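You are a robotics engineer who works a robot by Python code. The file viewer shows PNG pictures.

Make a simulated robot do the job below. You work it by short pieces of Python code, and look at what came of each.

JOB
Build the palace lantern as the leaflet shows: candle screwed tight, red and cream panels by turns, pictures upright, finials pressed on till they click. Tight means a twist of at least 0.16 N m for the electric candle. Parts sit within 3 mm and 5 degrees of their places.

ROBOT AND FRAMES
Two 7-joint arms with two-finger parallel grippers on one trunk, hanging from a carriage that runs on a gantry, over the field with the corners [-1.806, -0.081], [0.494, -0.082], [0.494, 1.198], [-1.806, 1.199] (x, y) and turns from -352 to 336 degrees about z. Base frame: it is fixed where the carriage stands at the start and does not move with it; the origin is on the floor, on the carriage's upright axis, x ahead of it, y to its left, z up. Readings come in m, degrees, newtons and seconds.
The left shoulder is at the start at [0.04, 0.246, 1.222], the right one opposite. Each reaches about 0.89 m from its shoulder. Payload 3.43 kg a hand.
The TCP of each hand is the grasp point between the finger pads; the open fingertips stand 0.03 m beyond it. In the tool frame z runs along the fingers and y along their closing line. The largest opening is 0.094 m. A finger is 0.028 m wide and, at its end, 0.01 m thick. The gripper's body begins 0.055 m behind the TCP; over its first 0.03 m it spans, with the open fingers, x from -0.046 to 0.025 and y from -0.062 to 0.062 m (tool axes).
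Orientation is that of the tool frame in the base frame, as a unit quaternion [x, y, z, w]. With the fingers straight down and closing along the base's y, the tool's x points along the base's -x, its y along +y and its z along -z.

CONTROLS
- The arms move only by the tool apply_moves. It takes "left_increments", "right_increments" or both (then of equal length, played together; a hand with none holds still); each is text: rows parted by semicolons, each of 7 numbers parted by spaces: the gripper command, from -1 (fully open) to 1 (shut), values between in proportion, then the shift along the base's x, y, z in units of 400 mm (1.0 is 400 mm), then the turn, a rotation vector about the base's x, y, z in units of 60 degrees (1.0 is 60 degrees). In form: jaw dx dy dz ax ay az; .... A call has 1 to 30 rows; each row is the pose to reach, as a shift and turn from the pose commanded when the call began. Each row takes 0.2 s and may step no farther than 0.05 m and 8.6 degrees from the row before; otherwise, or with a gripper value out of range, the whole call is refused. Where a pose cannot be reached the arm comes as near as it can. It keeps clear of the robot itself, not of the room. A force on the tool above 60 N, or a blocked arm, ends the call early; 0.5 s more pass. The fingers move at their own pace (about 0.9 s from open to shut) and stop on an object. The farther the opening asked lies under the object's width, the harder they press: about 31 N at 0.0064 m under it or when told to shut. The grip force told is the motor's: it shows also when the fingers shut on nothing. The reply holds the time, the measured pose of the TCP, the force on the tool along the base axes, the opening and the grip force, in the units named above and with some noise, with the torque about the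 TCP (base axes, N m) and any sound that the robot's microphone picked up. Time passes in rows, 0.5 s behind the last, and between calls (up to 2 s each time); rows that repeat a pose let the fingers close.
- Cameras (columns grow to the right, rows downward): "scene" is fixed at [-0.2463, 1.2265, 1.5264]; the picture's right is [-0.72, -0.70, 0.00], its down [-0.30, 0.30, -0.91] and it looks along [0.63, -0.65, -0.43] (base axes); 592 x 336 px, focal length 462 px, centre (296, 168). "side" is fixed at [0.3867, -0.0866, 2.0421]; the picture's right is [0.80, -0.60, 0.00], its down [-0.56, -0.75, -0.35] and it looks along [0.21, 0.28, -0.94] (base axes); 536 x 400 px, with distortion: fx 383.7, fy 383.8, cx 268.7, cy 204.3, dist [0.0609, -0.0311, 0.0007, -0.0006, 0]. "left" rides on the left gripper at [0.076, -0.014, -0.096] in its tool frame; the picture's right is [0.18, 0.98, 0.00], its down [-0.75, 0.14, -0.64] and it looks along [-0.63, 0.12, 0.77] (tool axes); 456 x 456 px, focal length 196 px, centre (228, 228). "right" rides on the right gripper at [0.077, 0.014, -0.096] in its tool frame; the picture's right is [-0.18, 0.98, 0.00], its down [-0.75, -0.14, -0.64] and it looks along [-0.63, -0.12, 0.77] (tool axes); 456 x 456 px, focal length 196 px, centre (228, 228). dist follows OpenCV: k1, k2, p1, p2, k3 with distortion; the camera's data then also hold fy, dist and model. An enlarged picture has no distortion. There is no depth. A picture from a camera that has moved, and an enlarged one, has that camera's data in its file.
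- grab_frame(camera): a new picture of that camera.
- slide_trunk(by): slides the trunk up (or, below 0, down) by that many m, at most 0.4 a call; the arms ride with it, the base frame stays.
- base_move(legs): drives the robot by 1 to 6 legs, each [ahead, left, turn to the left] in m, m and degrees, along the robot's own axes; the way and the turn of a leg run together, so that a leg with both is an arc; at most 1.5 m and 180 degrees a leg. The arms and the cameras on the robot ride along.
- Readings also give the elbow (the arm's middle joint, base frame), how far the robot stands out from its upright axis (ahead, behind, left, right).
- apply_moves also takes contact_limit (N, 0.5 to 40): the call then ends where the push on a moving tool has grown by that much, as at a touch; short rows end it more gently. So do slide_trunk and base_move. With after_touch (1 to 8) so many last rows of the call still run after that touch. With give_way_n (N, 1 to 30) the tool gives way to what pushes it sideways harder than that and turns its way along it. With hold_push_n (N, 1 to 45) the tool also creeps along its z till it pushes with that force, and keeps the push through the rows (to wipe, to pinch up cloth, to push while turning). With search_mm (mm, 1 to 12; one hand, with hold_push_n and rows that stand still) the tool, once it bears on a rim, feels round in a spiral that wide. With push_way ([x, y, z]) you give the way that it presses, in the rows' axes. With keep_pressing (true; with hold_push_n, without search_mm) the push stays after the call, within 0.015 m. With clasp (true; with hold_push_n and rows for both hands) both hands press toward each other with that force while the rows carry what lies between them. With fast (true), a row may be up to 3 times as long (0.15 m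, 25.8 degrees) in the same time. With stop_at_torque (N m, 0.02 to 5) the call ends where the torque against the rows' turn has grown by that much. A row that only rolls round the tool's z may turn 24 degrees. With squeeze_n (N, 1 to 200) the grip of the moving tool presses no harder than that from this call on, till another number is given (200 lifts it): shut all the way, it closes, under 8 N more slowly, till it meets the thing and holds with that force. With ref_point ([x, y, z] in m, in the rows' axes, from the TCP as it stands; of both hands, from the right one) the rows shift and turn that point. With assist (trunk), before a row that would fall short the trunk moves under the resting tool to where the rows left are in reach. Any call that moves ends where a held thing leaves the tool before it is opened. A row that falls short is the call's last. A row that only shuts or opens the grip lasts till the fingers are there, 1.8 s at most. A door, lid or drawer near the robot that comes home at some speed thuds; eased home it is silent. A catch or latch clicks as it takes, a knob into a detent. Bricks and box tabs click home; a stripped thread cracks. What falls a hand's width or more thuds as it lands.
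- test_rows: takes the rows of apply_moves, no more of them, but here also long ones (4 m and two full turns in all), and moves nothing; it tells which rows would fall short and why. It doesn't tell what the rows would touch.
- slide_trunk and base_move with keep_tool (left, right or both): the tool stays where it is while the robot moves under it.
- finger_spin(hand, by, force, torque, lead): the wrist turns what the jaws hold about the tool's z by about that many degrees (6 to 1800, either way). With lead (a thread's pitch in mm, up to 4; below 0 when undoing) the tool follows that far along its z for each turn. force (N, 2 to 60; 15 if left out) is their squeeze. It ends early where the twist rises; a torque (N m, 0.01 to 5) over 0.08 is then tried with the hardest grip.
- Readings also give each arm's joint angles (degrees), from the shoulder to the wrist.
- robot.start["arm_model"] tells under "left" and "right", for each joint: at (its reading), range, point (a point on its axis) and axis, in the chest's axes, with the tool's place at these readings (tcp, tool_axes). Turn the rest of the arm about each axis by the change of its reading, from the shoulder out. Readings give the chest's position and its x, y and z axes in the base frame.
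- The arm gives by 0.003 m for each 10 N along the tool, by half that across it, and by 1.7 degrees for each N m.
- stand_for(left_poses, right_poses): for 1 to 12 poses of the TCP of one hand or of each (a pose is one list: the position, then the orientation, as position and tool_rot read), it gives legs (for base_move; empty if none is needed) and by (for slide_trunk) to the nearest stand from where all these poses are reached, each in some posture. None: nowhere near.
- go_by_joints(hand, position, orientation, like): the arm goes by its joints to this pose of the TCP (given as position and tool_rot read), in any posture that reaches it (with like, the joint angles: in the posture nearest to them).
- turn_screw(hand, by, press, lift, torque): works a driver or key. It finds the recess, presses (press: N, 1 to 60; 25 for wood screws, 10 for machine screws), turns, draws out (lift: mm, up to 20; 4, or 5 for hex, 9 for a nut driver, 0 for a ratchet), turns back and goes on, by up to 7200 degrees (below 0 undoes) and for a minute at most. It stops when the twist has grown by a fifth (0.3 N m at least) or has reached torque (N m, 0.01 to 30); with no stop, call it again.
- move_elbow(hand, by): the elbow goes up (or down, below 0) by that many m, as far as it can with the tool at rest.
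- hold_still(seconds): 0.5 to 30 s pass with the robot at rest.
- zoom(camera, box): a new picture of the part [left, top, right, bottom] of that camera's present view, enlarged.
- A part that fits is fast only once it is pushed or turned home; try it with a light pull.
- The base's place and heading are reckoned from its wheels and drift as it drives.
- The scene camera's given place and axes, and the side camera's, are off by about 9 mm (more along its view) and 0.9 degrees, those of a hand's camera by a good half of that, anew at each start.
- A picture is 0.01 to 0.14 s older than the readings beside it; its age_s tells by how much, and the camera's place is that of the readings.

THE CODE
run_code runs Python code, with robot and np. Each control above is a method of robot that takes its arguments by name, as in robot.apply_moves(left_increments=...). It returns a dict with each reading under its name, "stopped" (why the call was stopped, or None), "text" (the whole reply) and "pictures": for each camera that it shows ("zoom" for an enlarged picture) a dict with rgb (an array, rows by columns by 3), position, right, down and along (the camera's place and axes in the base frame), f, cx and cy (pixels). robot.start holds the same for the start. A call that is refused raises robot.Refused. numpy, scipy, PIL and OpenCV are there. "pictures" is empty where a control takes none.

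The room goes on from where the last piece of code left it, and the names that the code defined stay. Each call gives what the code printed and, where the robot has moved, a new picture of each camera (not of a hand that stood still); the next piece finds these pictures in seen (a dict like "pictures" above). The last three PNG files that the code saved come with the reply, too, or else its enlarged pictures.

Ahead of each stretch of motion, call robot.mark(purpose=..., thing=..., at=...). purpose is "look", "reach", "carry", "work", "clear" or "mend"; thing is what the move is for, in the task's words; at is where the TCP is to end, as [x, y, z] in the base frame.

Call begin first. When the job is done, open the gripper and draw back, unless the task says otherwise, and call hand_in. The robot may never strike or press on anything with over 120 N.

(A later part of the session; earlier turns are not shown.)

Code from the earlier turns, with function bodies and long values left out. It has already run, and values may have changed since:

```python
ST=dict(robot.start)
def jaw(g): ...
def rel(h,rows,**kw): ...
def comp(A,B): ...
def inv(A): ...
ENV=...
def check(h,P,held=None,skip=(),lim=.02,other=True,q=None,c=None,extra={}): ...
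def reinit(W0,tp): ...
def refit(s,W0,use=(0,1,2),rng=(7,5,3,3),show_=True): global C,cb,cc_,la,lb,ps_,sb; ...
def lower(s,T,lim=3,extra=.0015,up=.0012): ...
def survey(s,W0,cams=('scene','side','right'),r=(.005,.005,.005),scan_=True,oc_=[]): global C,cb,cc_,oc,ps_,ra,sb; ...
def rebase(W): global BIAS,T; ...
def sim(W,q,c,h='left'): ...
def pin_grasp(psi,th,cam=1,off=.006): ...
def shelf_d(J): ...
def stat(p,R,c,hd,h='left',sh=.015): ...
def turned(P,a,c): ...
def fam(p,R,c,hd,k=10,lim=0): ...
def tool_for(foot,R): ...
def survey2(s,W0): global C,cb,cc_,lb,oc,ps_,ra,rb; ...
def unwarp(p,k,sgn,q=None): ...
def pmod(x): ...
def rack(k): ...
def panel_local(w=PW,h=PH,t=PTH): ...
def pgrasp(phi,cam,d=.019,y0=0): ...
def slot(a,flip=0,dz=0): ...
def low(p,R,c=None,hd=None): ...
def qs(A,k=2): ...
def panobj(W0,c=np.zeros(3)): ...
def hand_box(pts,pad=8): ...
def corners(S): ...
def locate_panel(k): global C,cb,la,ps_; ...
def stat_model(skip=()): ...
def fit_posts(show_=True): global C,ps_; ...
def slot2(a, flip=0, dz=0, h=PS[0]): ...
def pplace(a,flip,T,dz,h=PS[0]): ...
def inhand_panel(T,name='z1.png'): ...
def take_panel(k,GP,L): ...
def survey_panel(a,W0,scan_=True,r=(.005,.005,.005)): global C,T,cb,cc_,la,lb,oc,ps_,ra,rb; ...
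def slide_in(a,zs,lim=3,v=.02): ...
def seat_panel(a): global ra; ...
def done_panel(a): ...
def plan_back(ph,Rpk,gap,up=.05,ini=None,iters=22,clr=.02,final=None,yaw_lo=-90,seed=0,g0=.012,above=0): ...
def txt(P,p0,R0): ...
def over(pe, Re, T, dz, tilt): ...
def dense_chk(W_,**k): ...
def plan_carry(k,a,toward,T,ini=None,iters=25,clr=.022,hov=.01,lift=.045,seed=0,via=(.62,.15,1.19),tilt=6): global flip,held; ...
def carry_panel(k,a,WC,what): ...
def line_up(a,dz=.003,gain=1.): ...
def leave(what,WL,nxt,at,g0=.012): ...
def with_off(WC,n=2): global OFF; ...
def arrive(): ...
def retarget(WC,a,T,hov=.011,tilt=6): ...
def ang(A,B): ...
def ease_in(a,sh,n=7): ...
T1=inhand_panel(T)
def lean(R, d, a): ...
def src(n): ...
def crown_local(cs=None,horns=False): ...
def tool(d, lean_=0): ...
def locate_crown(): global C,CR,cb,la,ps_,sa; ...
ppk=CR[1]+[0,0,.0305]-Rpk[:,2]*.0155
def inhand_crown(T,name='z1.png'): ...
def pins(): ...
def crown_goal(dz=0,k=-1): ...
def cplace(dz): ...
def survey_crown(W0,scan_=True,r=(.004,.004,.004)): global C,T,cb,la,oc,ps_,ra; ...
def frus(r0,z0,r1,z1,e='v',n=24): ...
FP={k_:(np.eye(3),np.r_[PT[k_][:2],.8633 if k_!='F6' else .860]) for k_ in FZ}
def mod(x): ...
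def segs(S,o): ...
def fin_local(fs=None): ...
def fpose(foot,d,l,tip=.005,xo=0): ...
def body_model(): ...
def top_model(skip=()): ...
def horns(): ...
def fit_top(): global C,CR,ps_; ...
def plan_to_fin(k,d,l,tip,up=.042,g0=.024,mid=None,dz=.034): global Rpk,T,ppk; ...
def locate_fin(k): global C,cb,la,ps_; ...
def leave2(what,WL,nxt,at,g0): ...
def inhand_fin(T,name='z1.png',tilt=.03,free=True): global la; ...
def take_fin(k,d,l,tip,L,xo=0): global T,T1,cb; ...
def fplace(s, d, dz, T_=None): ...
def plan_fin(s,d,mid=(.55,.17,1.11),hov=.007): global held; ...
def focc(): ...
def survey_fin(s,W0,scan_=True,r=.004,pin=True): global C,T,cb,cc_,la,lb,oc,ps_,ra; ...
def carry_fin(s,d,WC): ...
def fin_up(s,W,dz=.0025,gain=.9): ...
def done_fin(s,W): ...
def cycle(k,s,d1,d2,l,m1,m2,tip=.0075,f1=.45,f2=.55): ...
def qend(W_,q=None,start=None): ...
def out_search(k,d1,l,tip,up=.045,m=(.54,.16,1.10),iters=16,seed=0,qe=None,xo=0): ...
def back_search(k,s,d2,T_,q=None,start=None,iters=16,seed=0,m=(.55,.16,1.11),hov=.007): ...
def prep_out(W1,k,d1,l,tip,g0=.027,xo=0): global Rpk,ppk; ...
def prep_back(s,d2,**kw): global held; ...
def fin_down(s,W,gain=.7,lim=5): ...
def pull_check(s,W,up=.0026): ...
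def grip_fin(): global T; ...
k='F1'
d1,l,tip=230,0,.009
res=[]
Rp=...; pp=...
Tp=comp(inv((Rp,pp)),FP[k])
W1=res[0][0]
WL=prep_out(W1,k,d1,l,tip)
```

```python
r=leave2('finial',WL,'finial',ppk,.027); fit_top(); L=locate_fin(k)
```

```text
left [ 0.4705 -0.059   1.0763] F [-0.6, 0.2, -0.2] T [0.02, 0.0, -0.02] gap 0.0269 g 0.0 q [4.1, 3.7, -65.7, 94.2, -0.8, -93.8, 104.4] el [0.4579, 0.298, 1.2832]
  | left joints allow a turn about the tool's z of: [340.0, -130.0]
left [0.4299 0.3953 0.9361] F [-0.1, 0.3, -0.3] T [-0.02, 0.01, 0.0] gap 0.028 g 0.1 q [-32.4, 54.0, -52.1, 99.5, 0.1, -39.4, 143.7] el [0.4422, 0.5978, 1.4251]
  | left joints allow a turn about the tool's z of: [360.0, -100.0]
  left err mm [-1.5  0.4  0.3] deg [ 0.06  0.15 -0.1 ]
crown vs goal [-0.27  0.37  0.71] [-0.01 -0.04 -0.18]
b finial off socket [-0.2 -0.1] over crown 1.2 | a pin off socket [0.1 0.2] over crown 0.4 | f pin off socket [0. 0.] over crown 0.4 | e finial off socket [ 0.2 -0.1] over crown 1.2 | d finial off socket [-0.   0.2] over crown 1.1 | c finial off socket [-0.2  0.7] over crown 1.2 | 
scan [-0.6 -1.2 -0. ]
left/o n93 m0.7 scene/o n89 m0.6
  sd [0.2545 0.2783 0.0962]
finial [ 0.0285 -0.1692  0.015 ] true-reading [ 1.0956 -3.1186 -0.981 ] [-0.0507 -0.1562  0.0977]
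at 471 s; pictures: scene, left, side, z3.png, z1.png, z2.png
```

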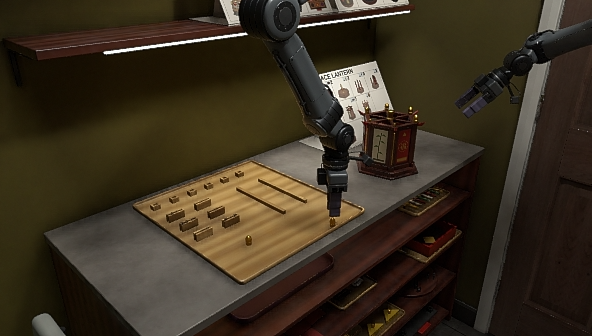

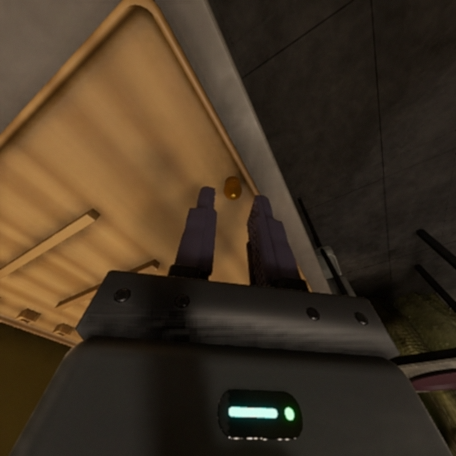

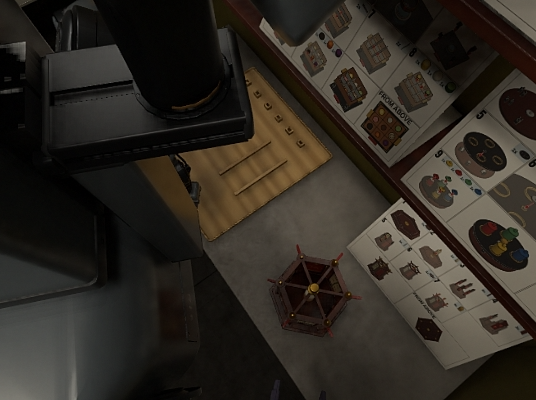

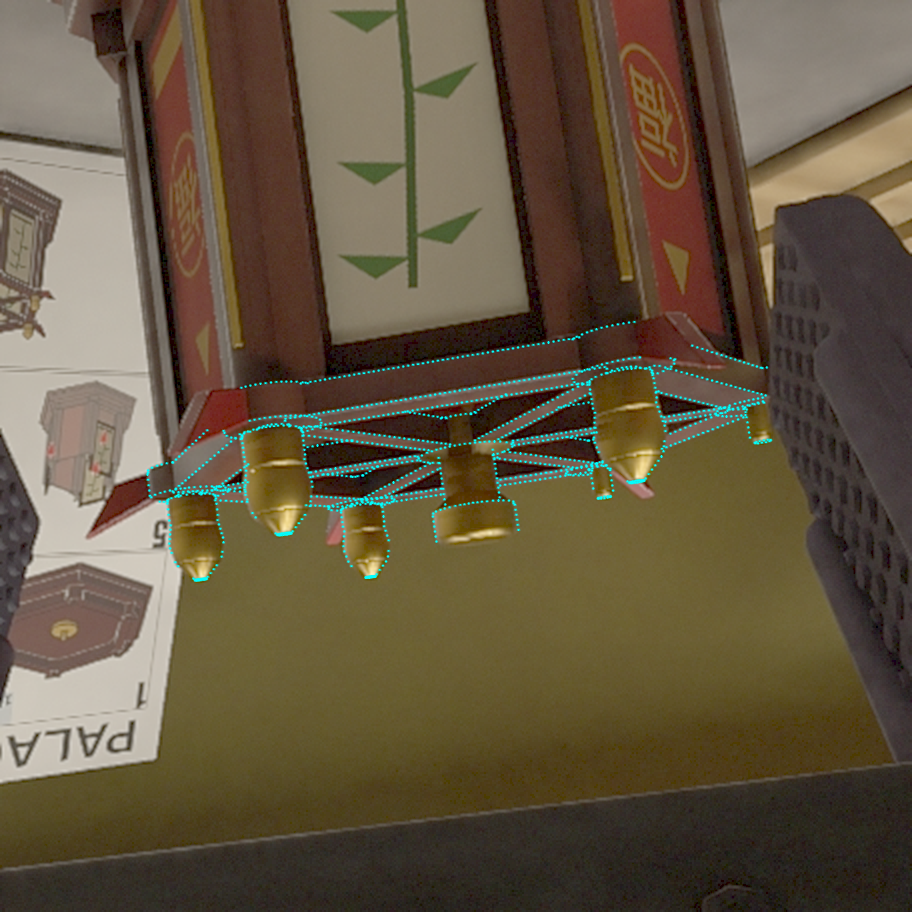

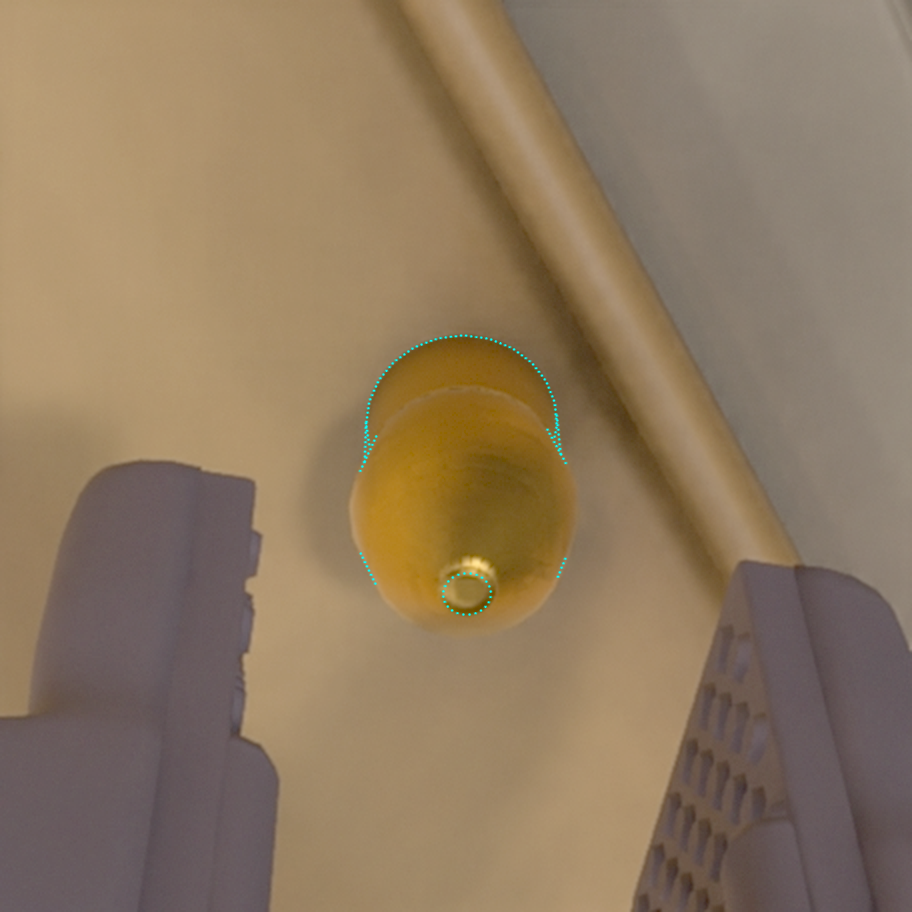

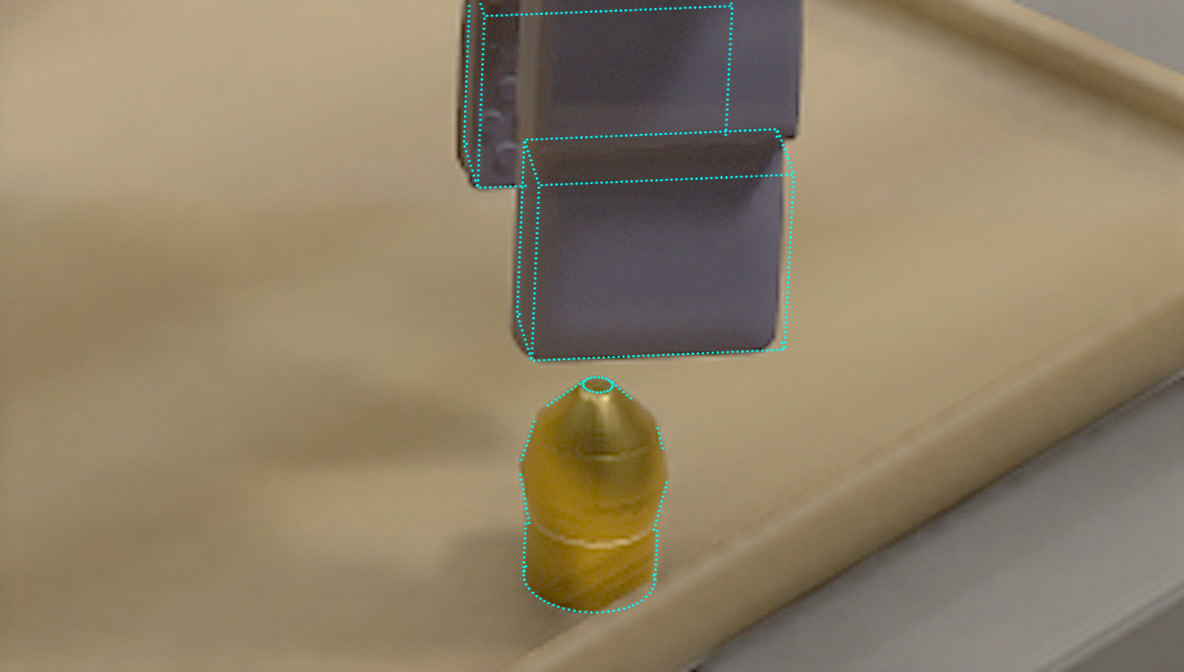

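```python
take_fin(k,d1,l,tip,L)
```

```text
left [0.4304 0.3993 0.9032] F [0.6, 0.5, 0.2] T [0.03, 0.0, -0.03] gap 0.026 g 0.3 q [-30.1, 49.6, -52.3, 91.7, -0.6, -35.9, 141.5] el [0.4353, 0.5827, 1.4053]
  | left joints allow a turn about the tool's z of: [360.0, -110.0]
  left err mm [-1.   4.6  1.4] deg [ 0.06  0.15 -0.56]
planned [ 0.  0. 25.] [ 0.  0. -1.]
left/o n110 m0.8
  sd [0.1882 0.0513 0.306  2.5961 2.348  0.001 ]
equator in tool [ 1.9656  0.1858 25.175 ] axis [ 0.002  -0.0005 -1.    ]
at 472 s; pictures: scene, left, side, z1.png, z2.png
```

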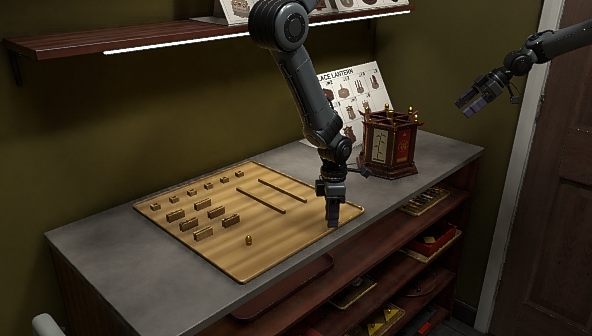

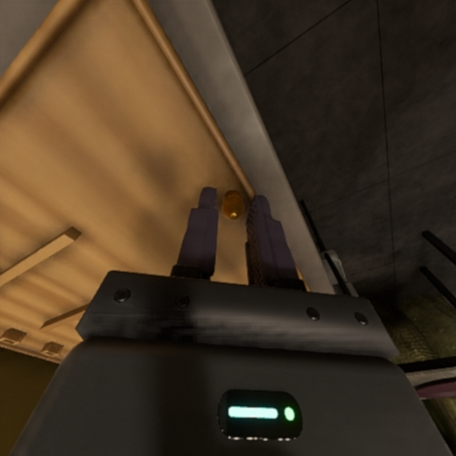

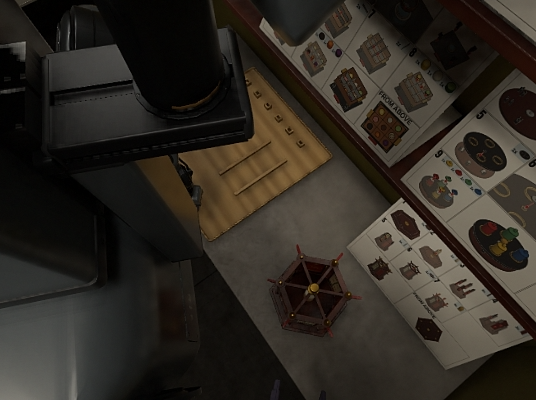

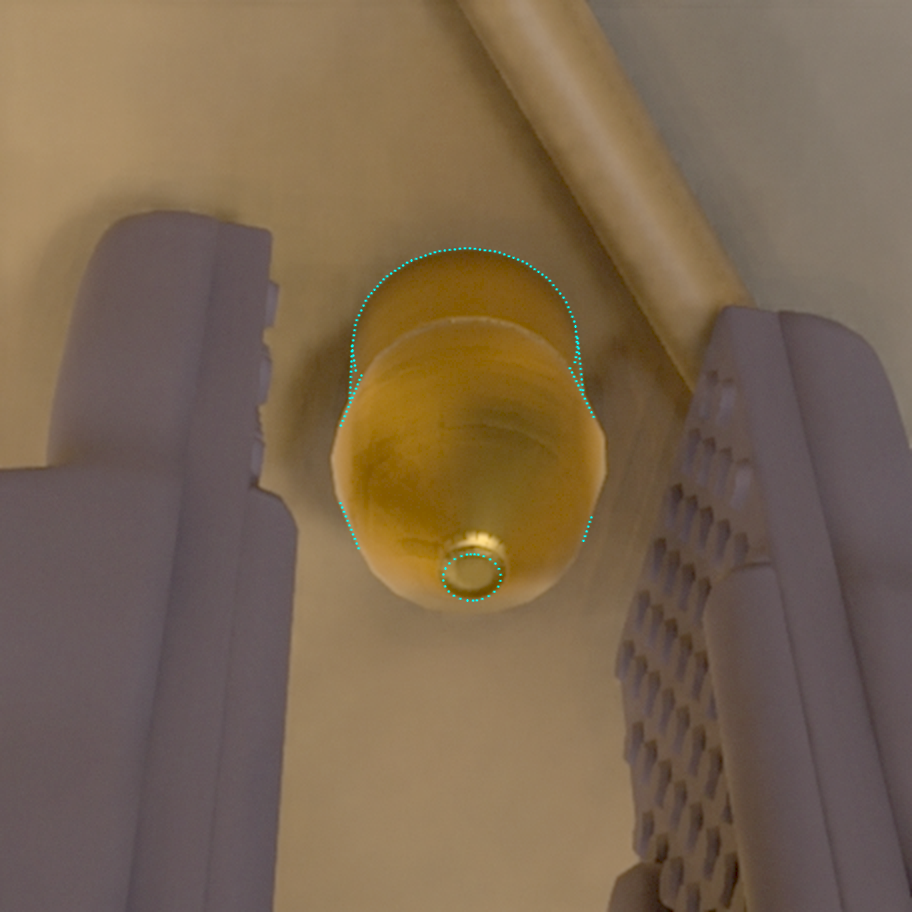

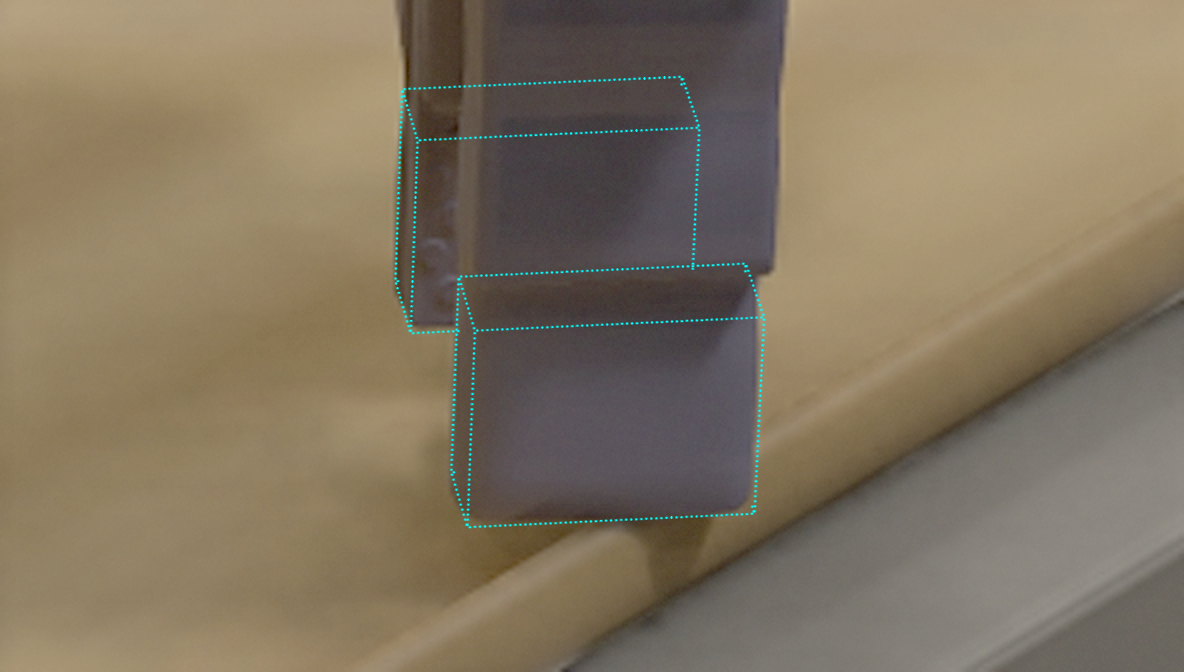

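```python
d=np.array([0,0,-.001])
r=rel('left',[(None,d),(1,d)],squeeze_n=34);assert .012<ST['left_finger_gap']<.019
T=inhand_fin((T1[0],T1[1]-[0,0,.0008]),tilt=.004)
WC=prep_back('a',248,iters=20,seed=0,m=(.54,.17,1.11)); qend(WC)
```

```text
left [0.4285 0.4008 0.9036] F [-1.7, 1.5, 6.8] T [0.03, 0.09, -0.02] gap 0.0152 g 31.3 q [-30.3, 49.6, -52.1, 91.6, -0.9, -35.8, 142.0] el [0.4353, 0.584, 1.4083]
  | left joints allow a turn about the tool's z of: [360.0, -110.0]
left/o n84 m0.7
  sd [0.2231 0.0742 0.3649 3.2551 2.9856 0.001 ]
equator in tool [ 2.3076 -0.1031 24.6681] axis [ 0.0043 -0.0008 -1.    ]
cost 21.4 rows 12 len 0.50 clear 17 arm 107 margin 16 err 0.004 [-11.   7. -34. 108.  -0. -95. 128.]
    [0.476 0.3   1.   ] [ 0.11 -0.08 -0.99] [-0.71 -0.71 -0.02]
    [0.513 0.169 1.115] [ 0.1   0.07 -0.99] [-0.53 -0.84 -0.12]
left n 45 ik err 0.0002 min margin 17 q end [-11.   7. -35. 108.   1. -95. 128.] el [0.4  0.36 1.28]
   clear: held-rim -2.4@0, held-tray 3.7@0, fing-rim 4.7@0, held-table 7.0@0, held-Sa 9.1@44, fing-tray 12.4@0, fing-table 15.7@0, held-crown 16.2@44, fing-Sa 17.8@44, fing-crown 24.8@44
[[-32  53 -52  98   0 -39 143]
 [-30  54 -52 111   5 -48 137]
 [-26  48 -49 122   1 -67 138]
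 [-22  33 -43 127  -2 -90 137]
 [-15  14 -36 118   0 -98 128]
 [-11   7 -35 108   1 -95 128]]
left n 1 ik err 0.0000 min margin 23 q end [-11.   7. -35. 105.   1. -92. 128.] el [0.4  0.36 1.28]
   clear: held-Sa -1.0@0, held-crown 1.3@0, fing-Sa 4.2@0, fing-crown 8.7@0
15 rows: every row is in reach
   margin 17 q1min -32 q2min 7 q4max 127 q6min -98 end [-11.   7. -34. 108.  -1. -95. 129.] rows 15
at 473 s; pictures: scene, left, side, z1.png
```

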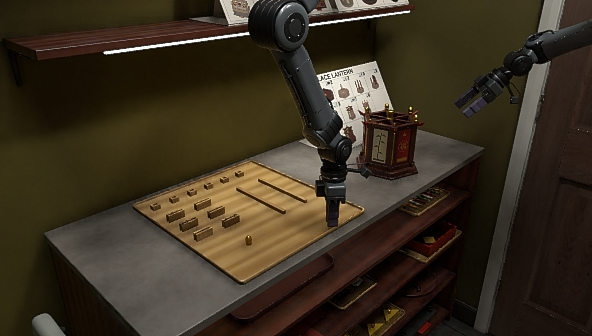

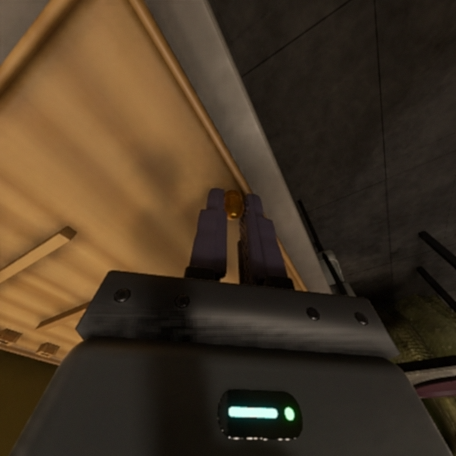

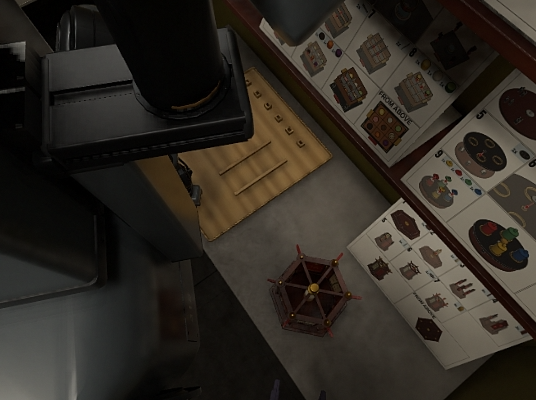

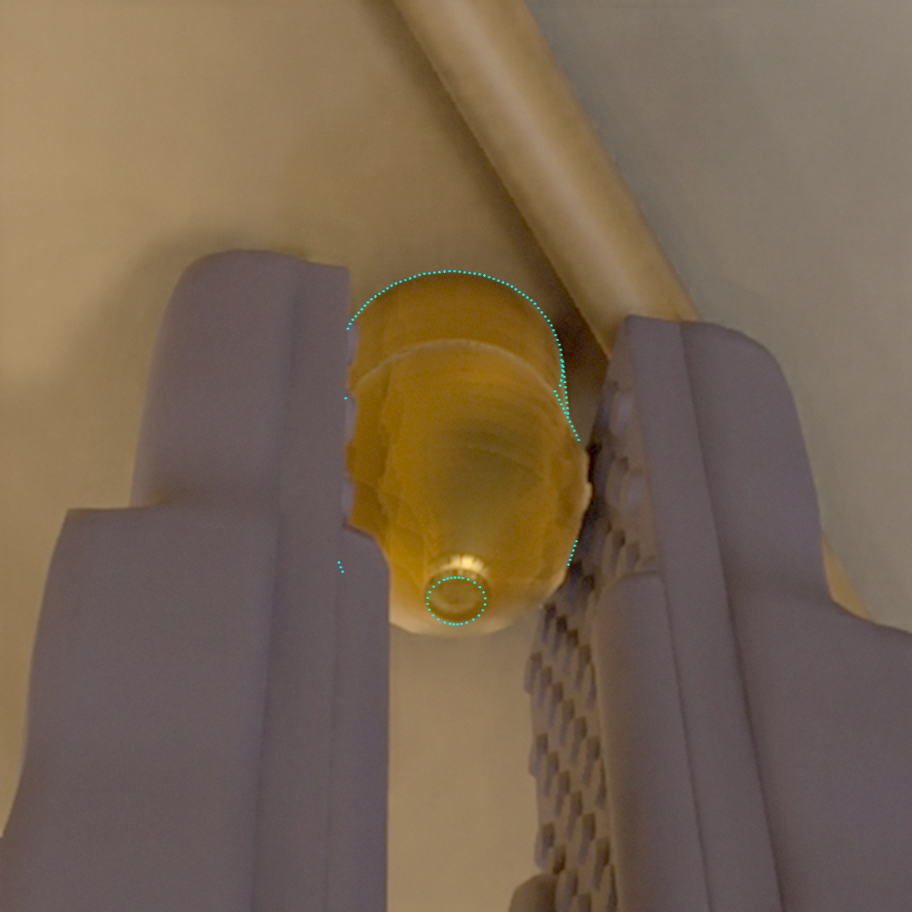

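```python
r=carry_fin('a',248,WC); W=survey_fin('a',arrive())
```

```text
OFF [ 1.9285 -6.0692 -3.285 ]
left [0.5835 0.0417 1.0917] F [-0.6, 0.6, -0.5] T [0.02, -0.01, 0.01] gap 0.0152 g 31.1 q [-10.4, 7.5, -35.1, 107.5, 1.9, -94.2, 126.4] el [0.4073, 0.3587, 1.2832]
  | left joints allow a turn about the tool's z of: [200.0, -90.0]
  left err mm [-1.4  3.4  1.6] deg [-0.2  -0.22 -0.75]
left scan [ 1.5 -3.  -1. ]
scene/o n55 m1.7 scene/s n1131 m1.4 scene/o n36 m0.9 scene/s n1675 m0.9 right/o n74 m0.9 right/s n1298 m1.2 left/o n78 m1.4 left/s n454 m1.2 left/o n40 m1.2 left/s n1782 m1.0
  sd [0.058  0.0967 0.1237 5.0785 4.3627 0.1219 0.1601]
pin moved [0.05 0.14] foot vs pin (x,y) mm [ 2.23 -3.11] over crown 14.57 over tip 4.47 tilt [-0.24  0.24]
left true-reading [ 1.5573 -0.8679  0.5548] [0.1037 0.218  0.2825]
equator in tool [ 1.63 -0.02 26.08] [ 0.004  0.004 -1.   ]
at 477 s; pictures: scene, left, side, z1.png, z2.png, z3.png
```

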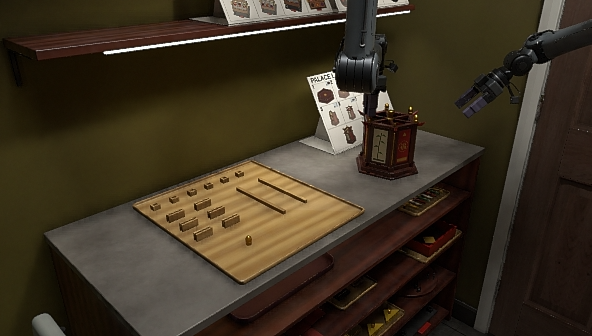

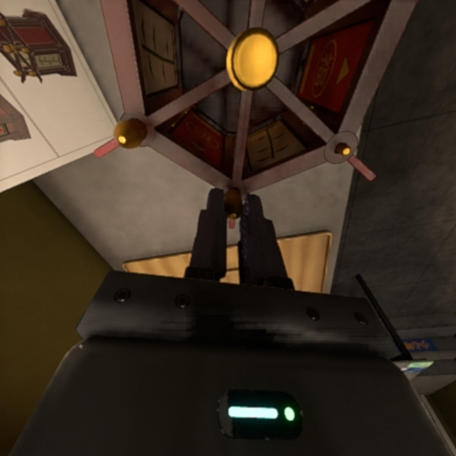

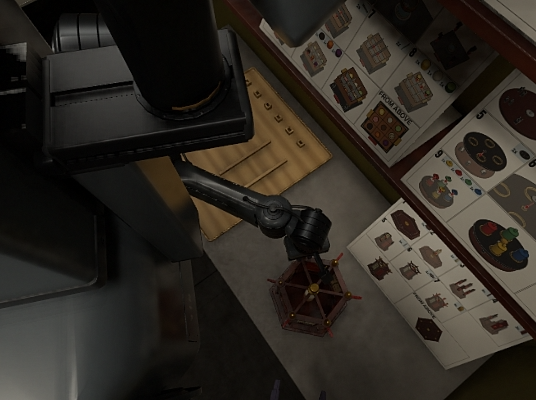

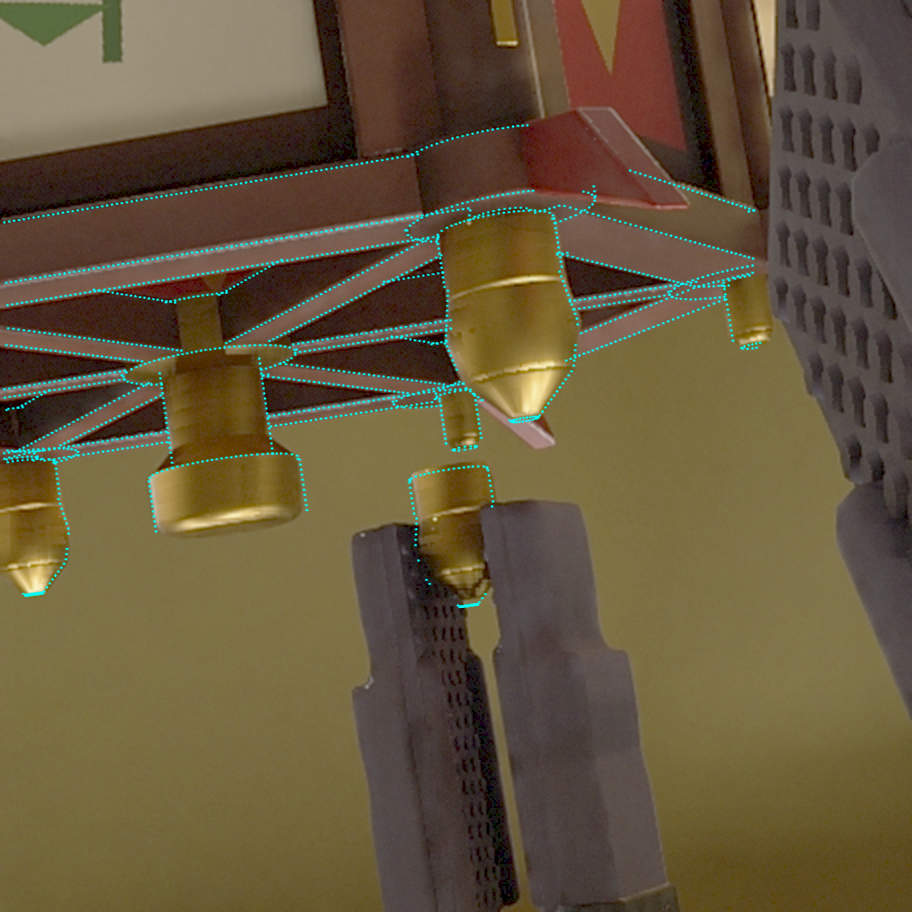

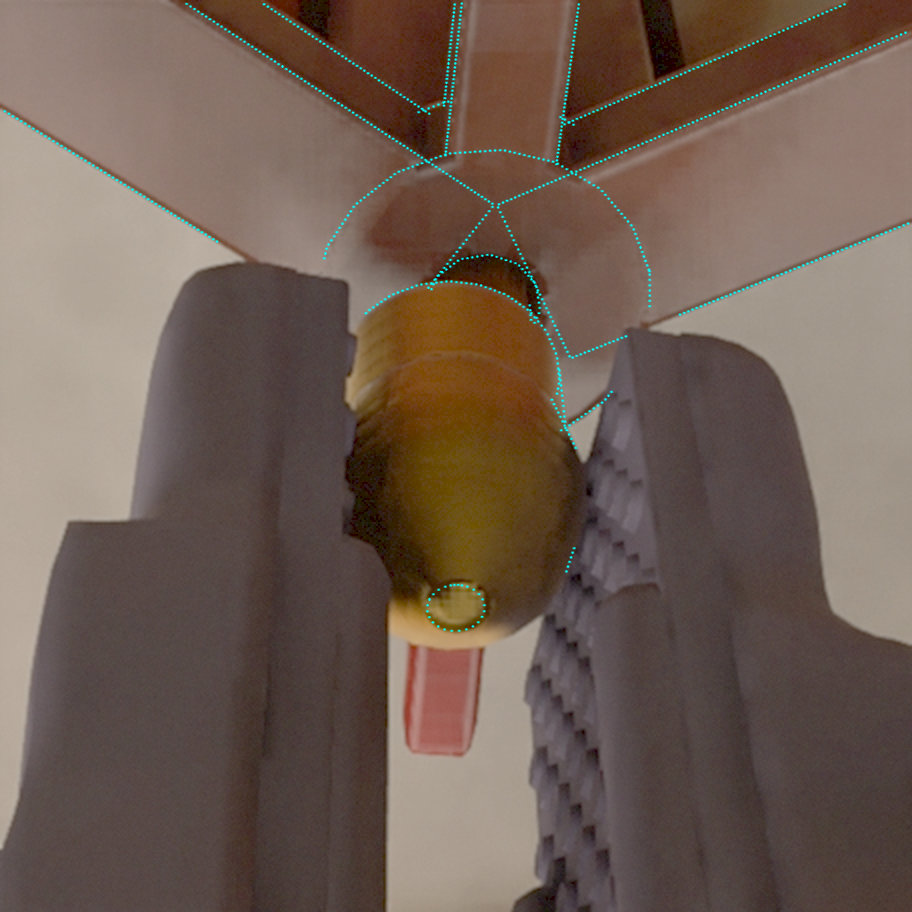

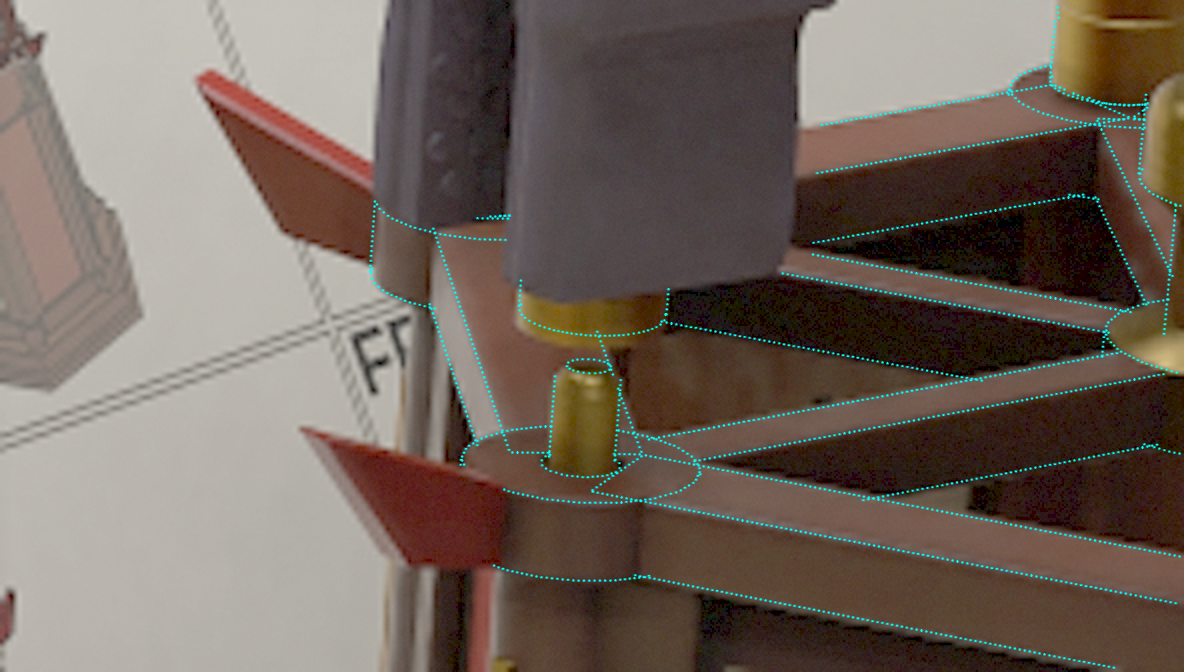

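```python
W=survey_fin('a',(W[0],W[1]+[-.0003,.0003,-.001]),scan_=False);W=survey_fin('a',W,scan_=False)
```

```text
scene/o n62 m1.0 scene/s n1109 m1.5 scene/o n38 m0.6 scene/s n1673 m0.9 right/o n83 m0.9 right/s n1293 m1.2 left/o n82 m1.6 left/s n445 m1.2 left/o n41 m1.2 left/s n1782 m1.0
  sd [0.0567 0.0713 0.0755 5.025  4.3662 0.1264 0.1618]
pin moved [-0.01  0.11] foot vs pin (x,y) mm [ 2.26 -2.6 ] over crown 13.43 over tip 3.33 tilt [-0.12  0.81]
left true-reading [ 1.5419 -0.8922  0.6341] [0.0583 0.1466 0.1445]
equator in tool [ 0.86  0.25 27.29] [-0.006  0.005 -1.   ]
scene/o n64 m1.4 scene/s n1120 m1.5 scene/o n38 m0.7 scene/s n1683 m0.9 right/o n81 m0.7 right/s n1301 m1.2 left/o n81 m1.1 left/s n450 m1.2 left/o n41 m1.4 left/s n1769 m0.9
  sd [0.0573 0.0673 0.0746 4.6495 4.3278 0.1101 0.1566]
pin moved [-0.13  0.05] foot vs pin (x,y) mm [ 2.43 -2.7 ] over crown 13.45 over tip 3.35 tilt [-0.16  1.2 ]
left true-reading [ 1.5419 -0.9604  0.7098] [0.0773 0.1192 0.1006]
equator in tool [ 0.76  0.27 27.36] [-0.013  0.007 -1.   ]
at 477 s; pictures: z1.png, z2.png, z3.png
```

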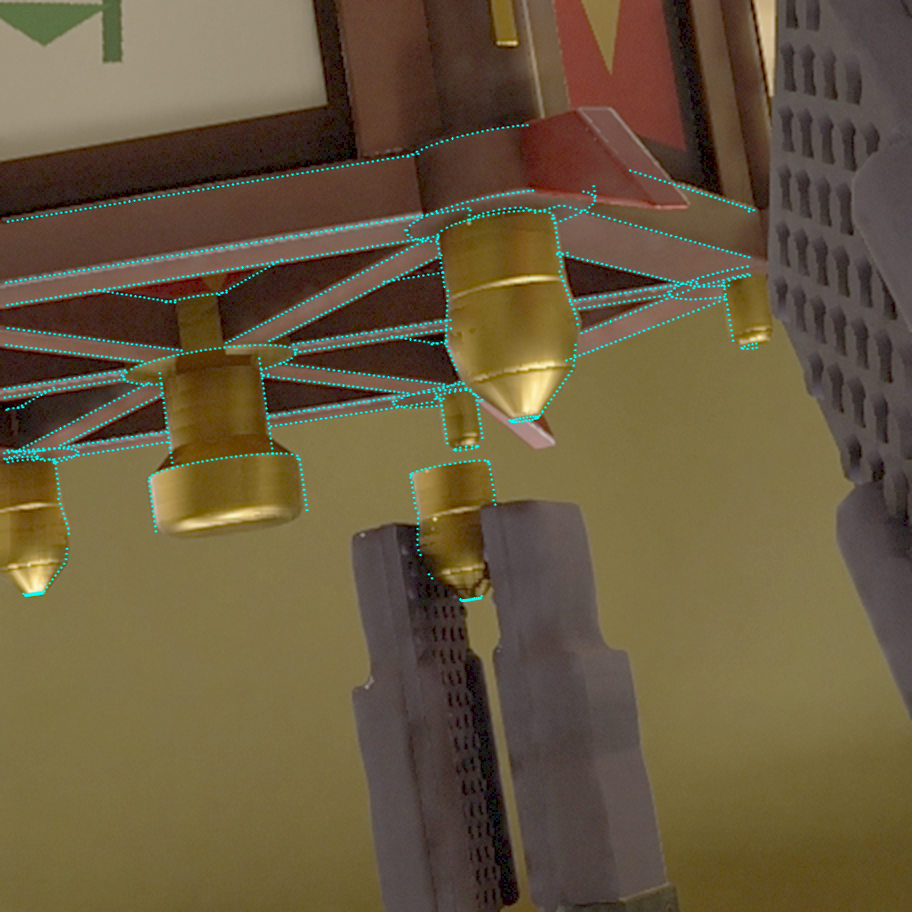

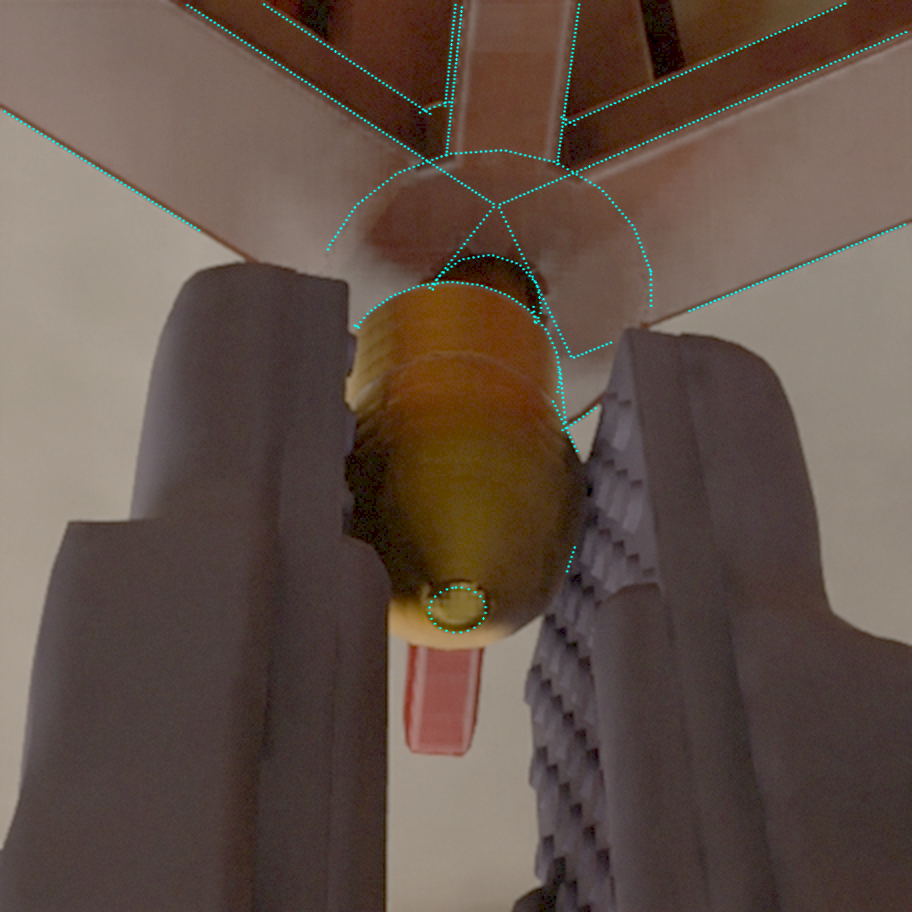

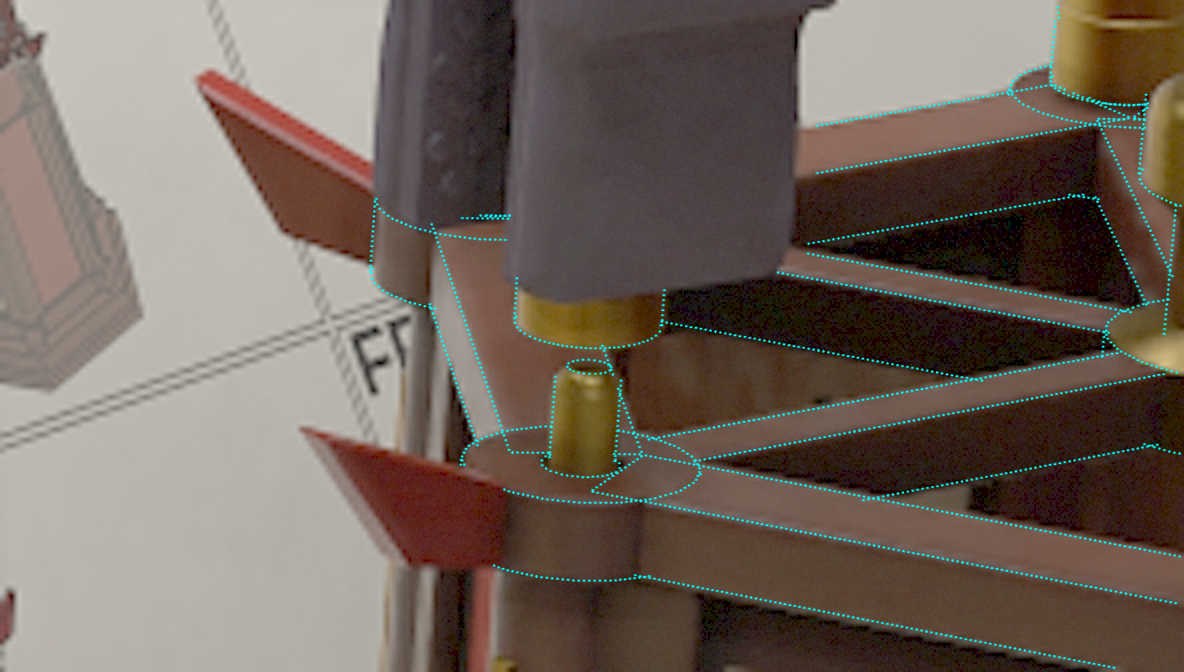

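```python
W=fin_up('a',W,.0024,.8)
```

```text
left [0.5826 0.0436 1.0912] F [-0.8, 0.6, -0.8] T [0.0, -0.01, 0.02] gap 0.0152 g 30.9 q [-10.7, 7.7, -35.2, 107.7, 1.9, -94.1, 126.5] el [0.403, 0.3636, 1.2818]
  | left joints allow a turn about the tool's z of: [350.0, -90.0]
left scan [ 0.5  -0.    0.25]
scene/o n66 m1.1 scene/s n1087 m1.4 scene/o n38 m0.7 scene/s n1671 m0.9 right/o n82 m0.9 right/s n1276 m1.2 left/o n80 m0.7 left/s n430 m1.4 left/o n38 m1.2 left/s n1892 m0.9
  sd [0.0536 0.0663 0.0789 4.2551 3.9769 0.1172 0.1539]
pin moved [-0.08 -0.07] foot vs pin (x,y) mm [ 0.89 -0.76] over crown 12.60 over tip 2.50 tilt [0.06 1.29]
left true-reading [ 0.9375 -0.7836  0.1782] [-0.0633  0.1439  0.1359]
equator in tool [ 0.89  0.28 27.17] [-0.013  0.004 -1.   ]
at 477 s; pictures: scene, side, z1.png, z2.png, z3.png
```

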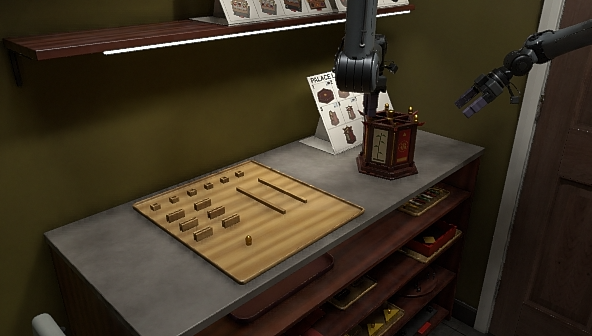

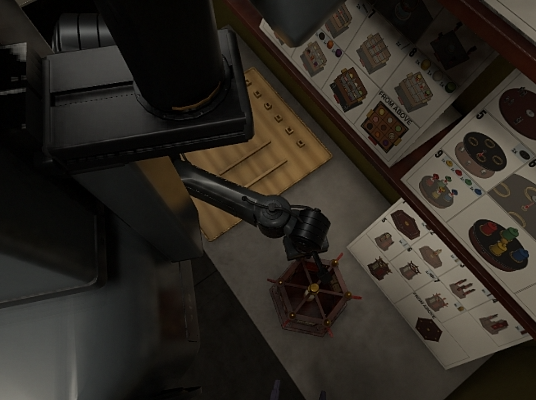

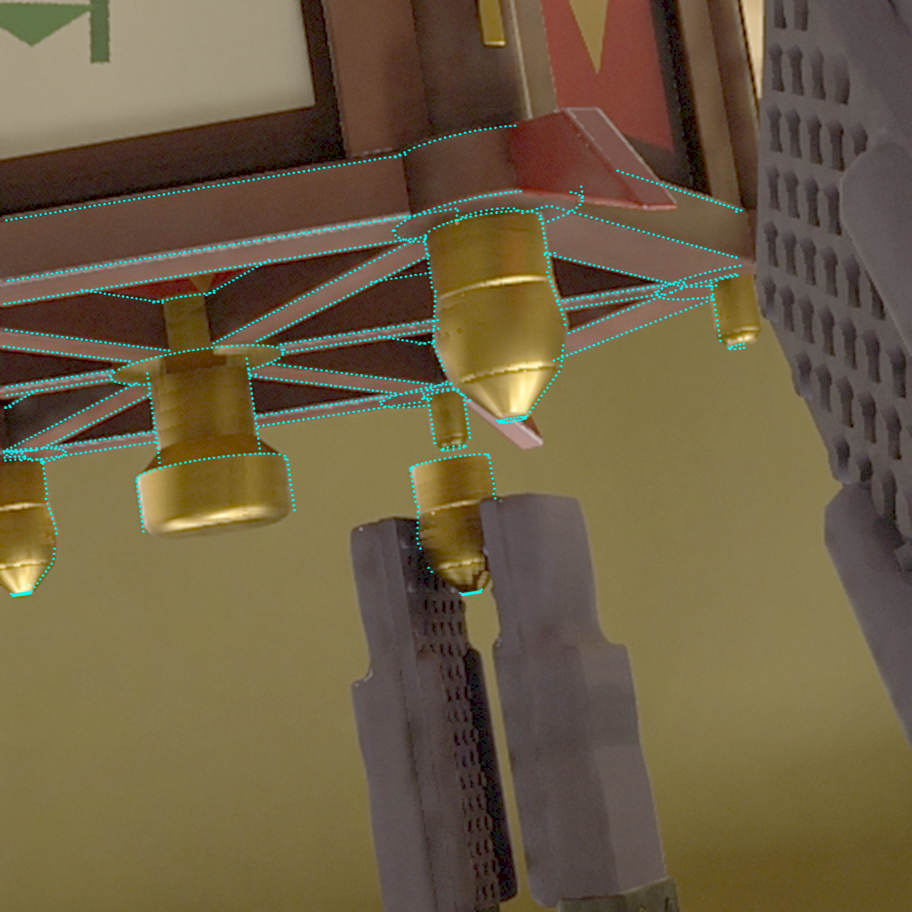

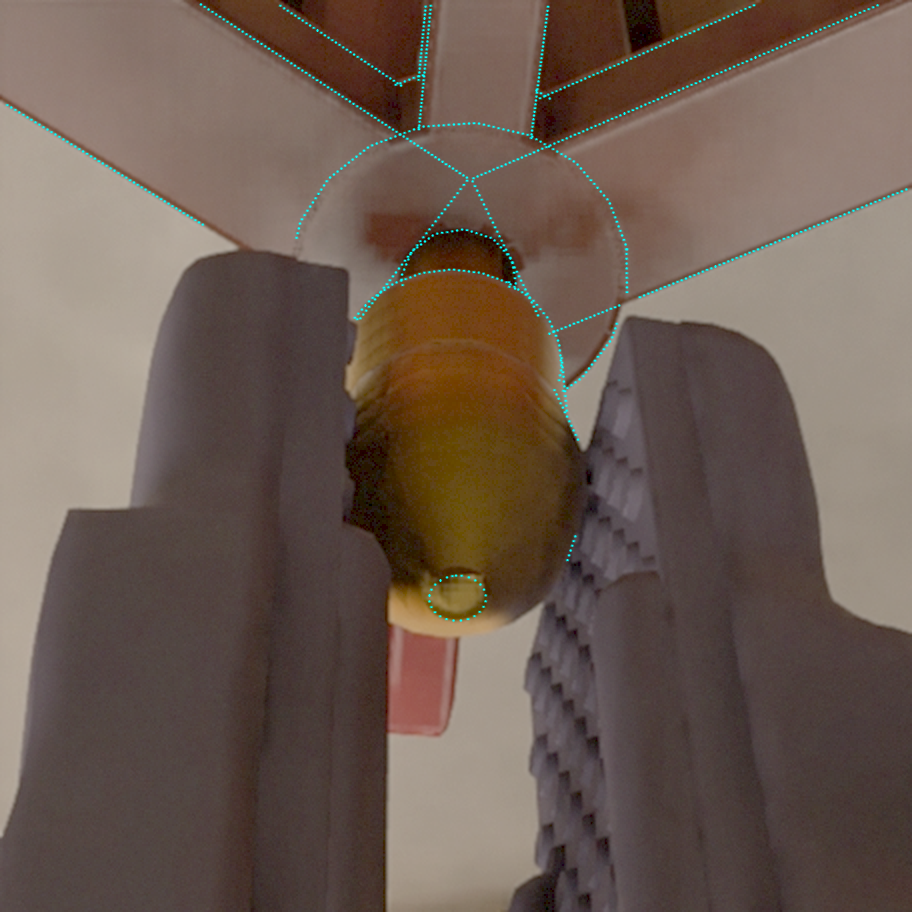

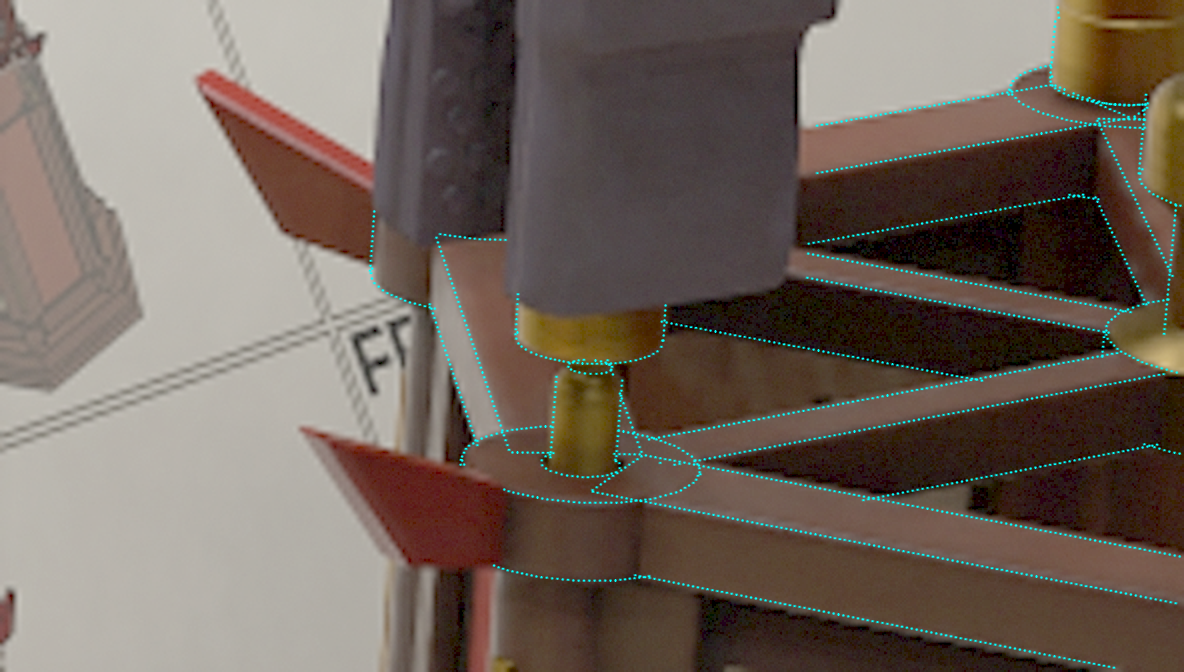

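```python
W=fin_down('a',W,gain=.8)
```

```text
STOPPED stopped in row 10 (left hand): the force on the tool changed by as much as was asked; the commanded pose now lies on the row's line, as far along as the tool got
left [0.5792 0.0462 1.0785] F [0.4, -1.0, 0.2] T [0.0, -0.04, -0.05] gap 0.0152 g 30.8 q [-11.0, 8.0, -35.4, 106.2, 2.3, -92.0, 126.4] el [0.4027, 0.3653, 1.2817]
  | left joints allow a turn about the tool's z of: [360.0, -100.0]
  | heard: snap
  | stopped in row 10 (left hand): the force on the tool changed by as much as was asked; the commanded pose now lies on the row's line, as far along as the tool got
moved [ -3.4   2.6 -12.7] of 12.601942161337254
left scan [-0.5  0.5  1. ]
scene/o n29 m2.1 scene/s n995 m1.6 scene/o n18 m0.8 scene/s n1624 m1.0 right/o n47 m0.8 right/s n1287 m1.2 left/o n78 m1.0 left/s n466 m1.3 left/o n35 m1.0 left/s n1823 m0.9
  sd [0.0525 0.0812 0.0952 5.1969 4.2568 0.3    0.3   ]
pin moved [0. 0.] foot vs pin (x,y) mm [0.34 0.07] over crown 0.78 over tip -9.32 tilt [0.33 1.18]
left true-reading [ 3.9153 -2.724   1.1519] [ 0.1333  0.4418 -0.212 ]
equator in tool [ 0.83  0.3  27.27] [-0.015  0.002 -1.   ]
at 480 s; pictures: scene, left, side, z1.png, z2.png, z3.png
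```

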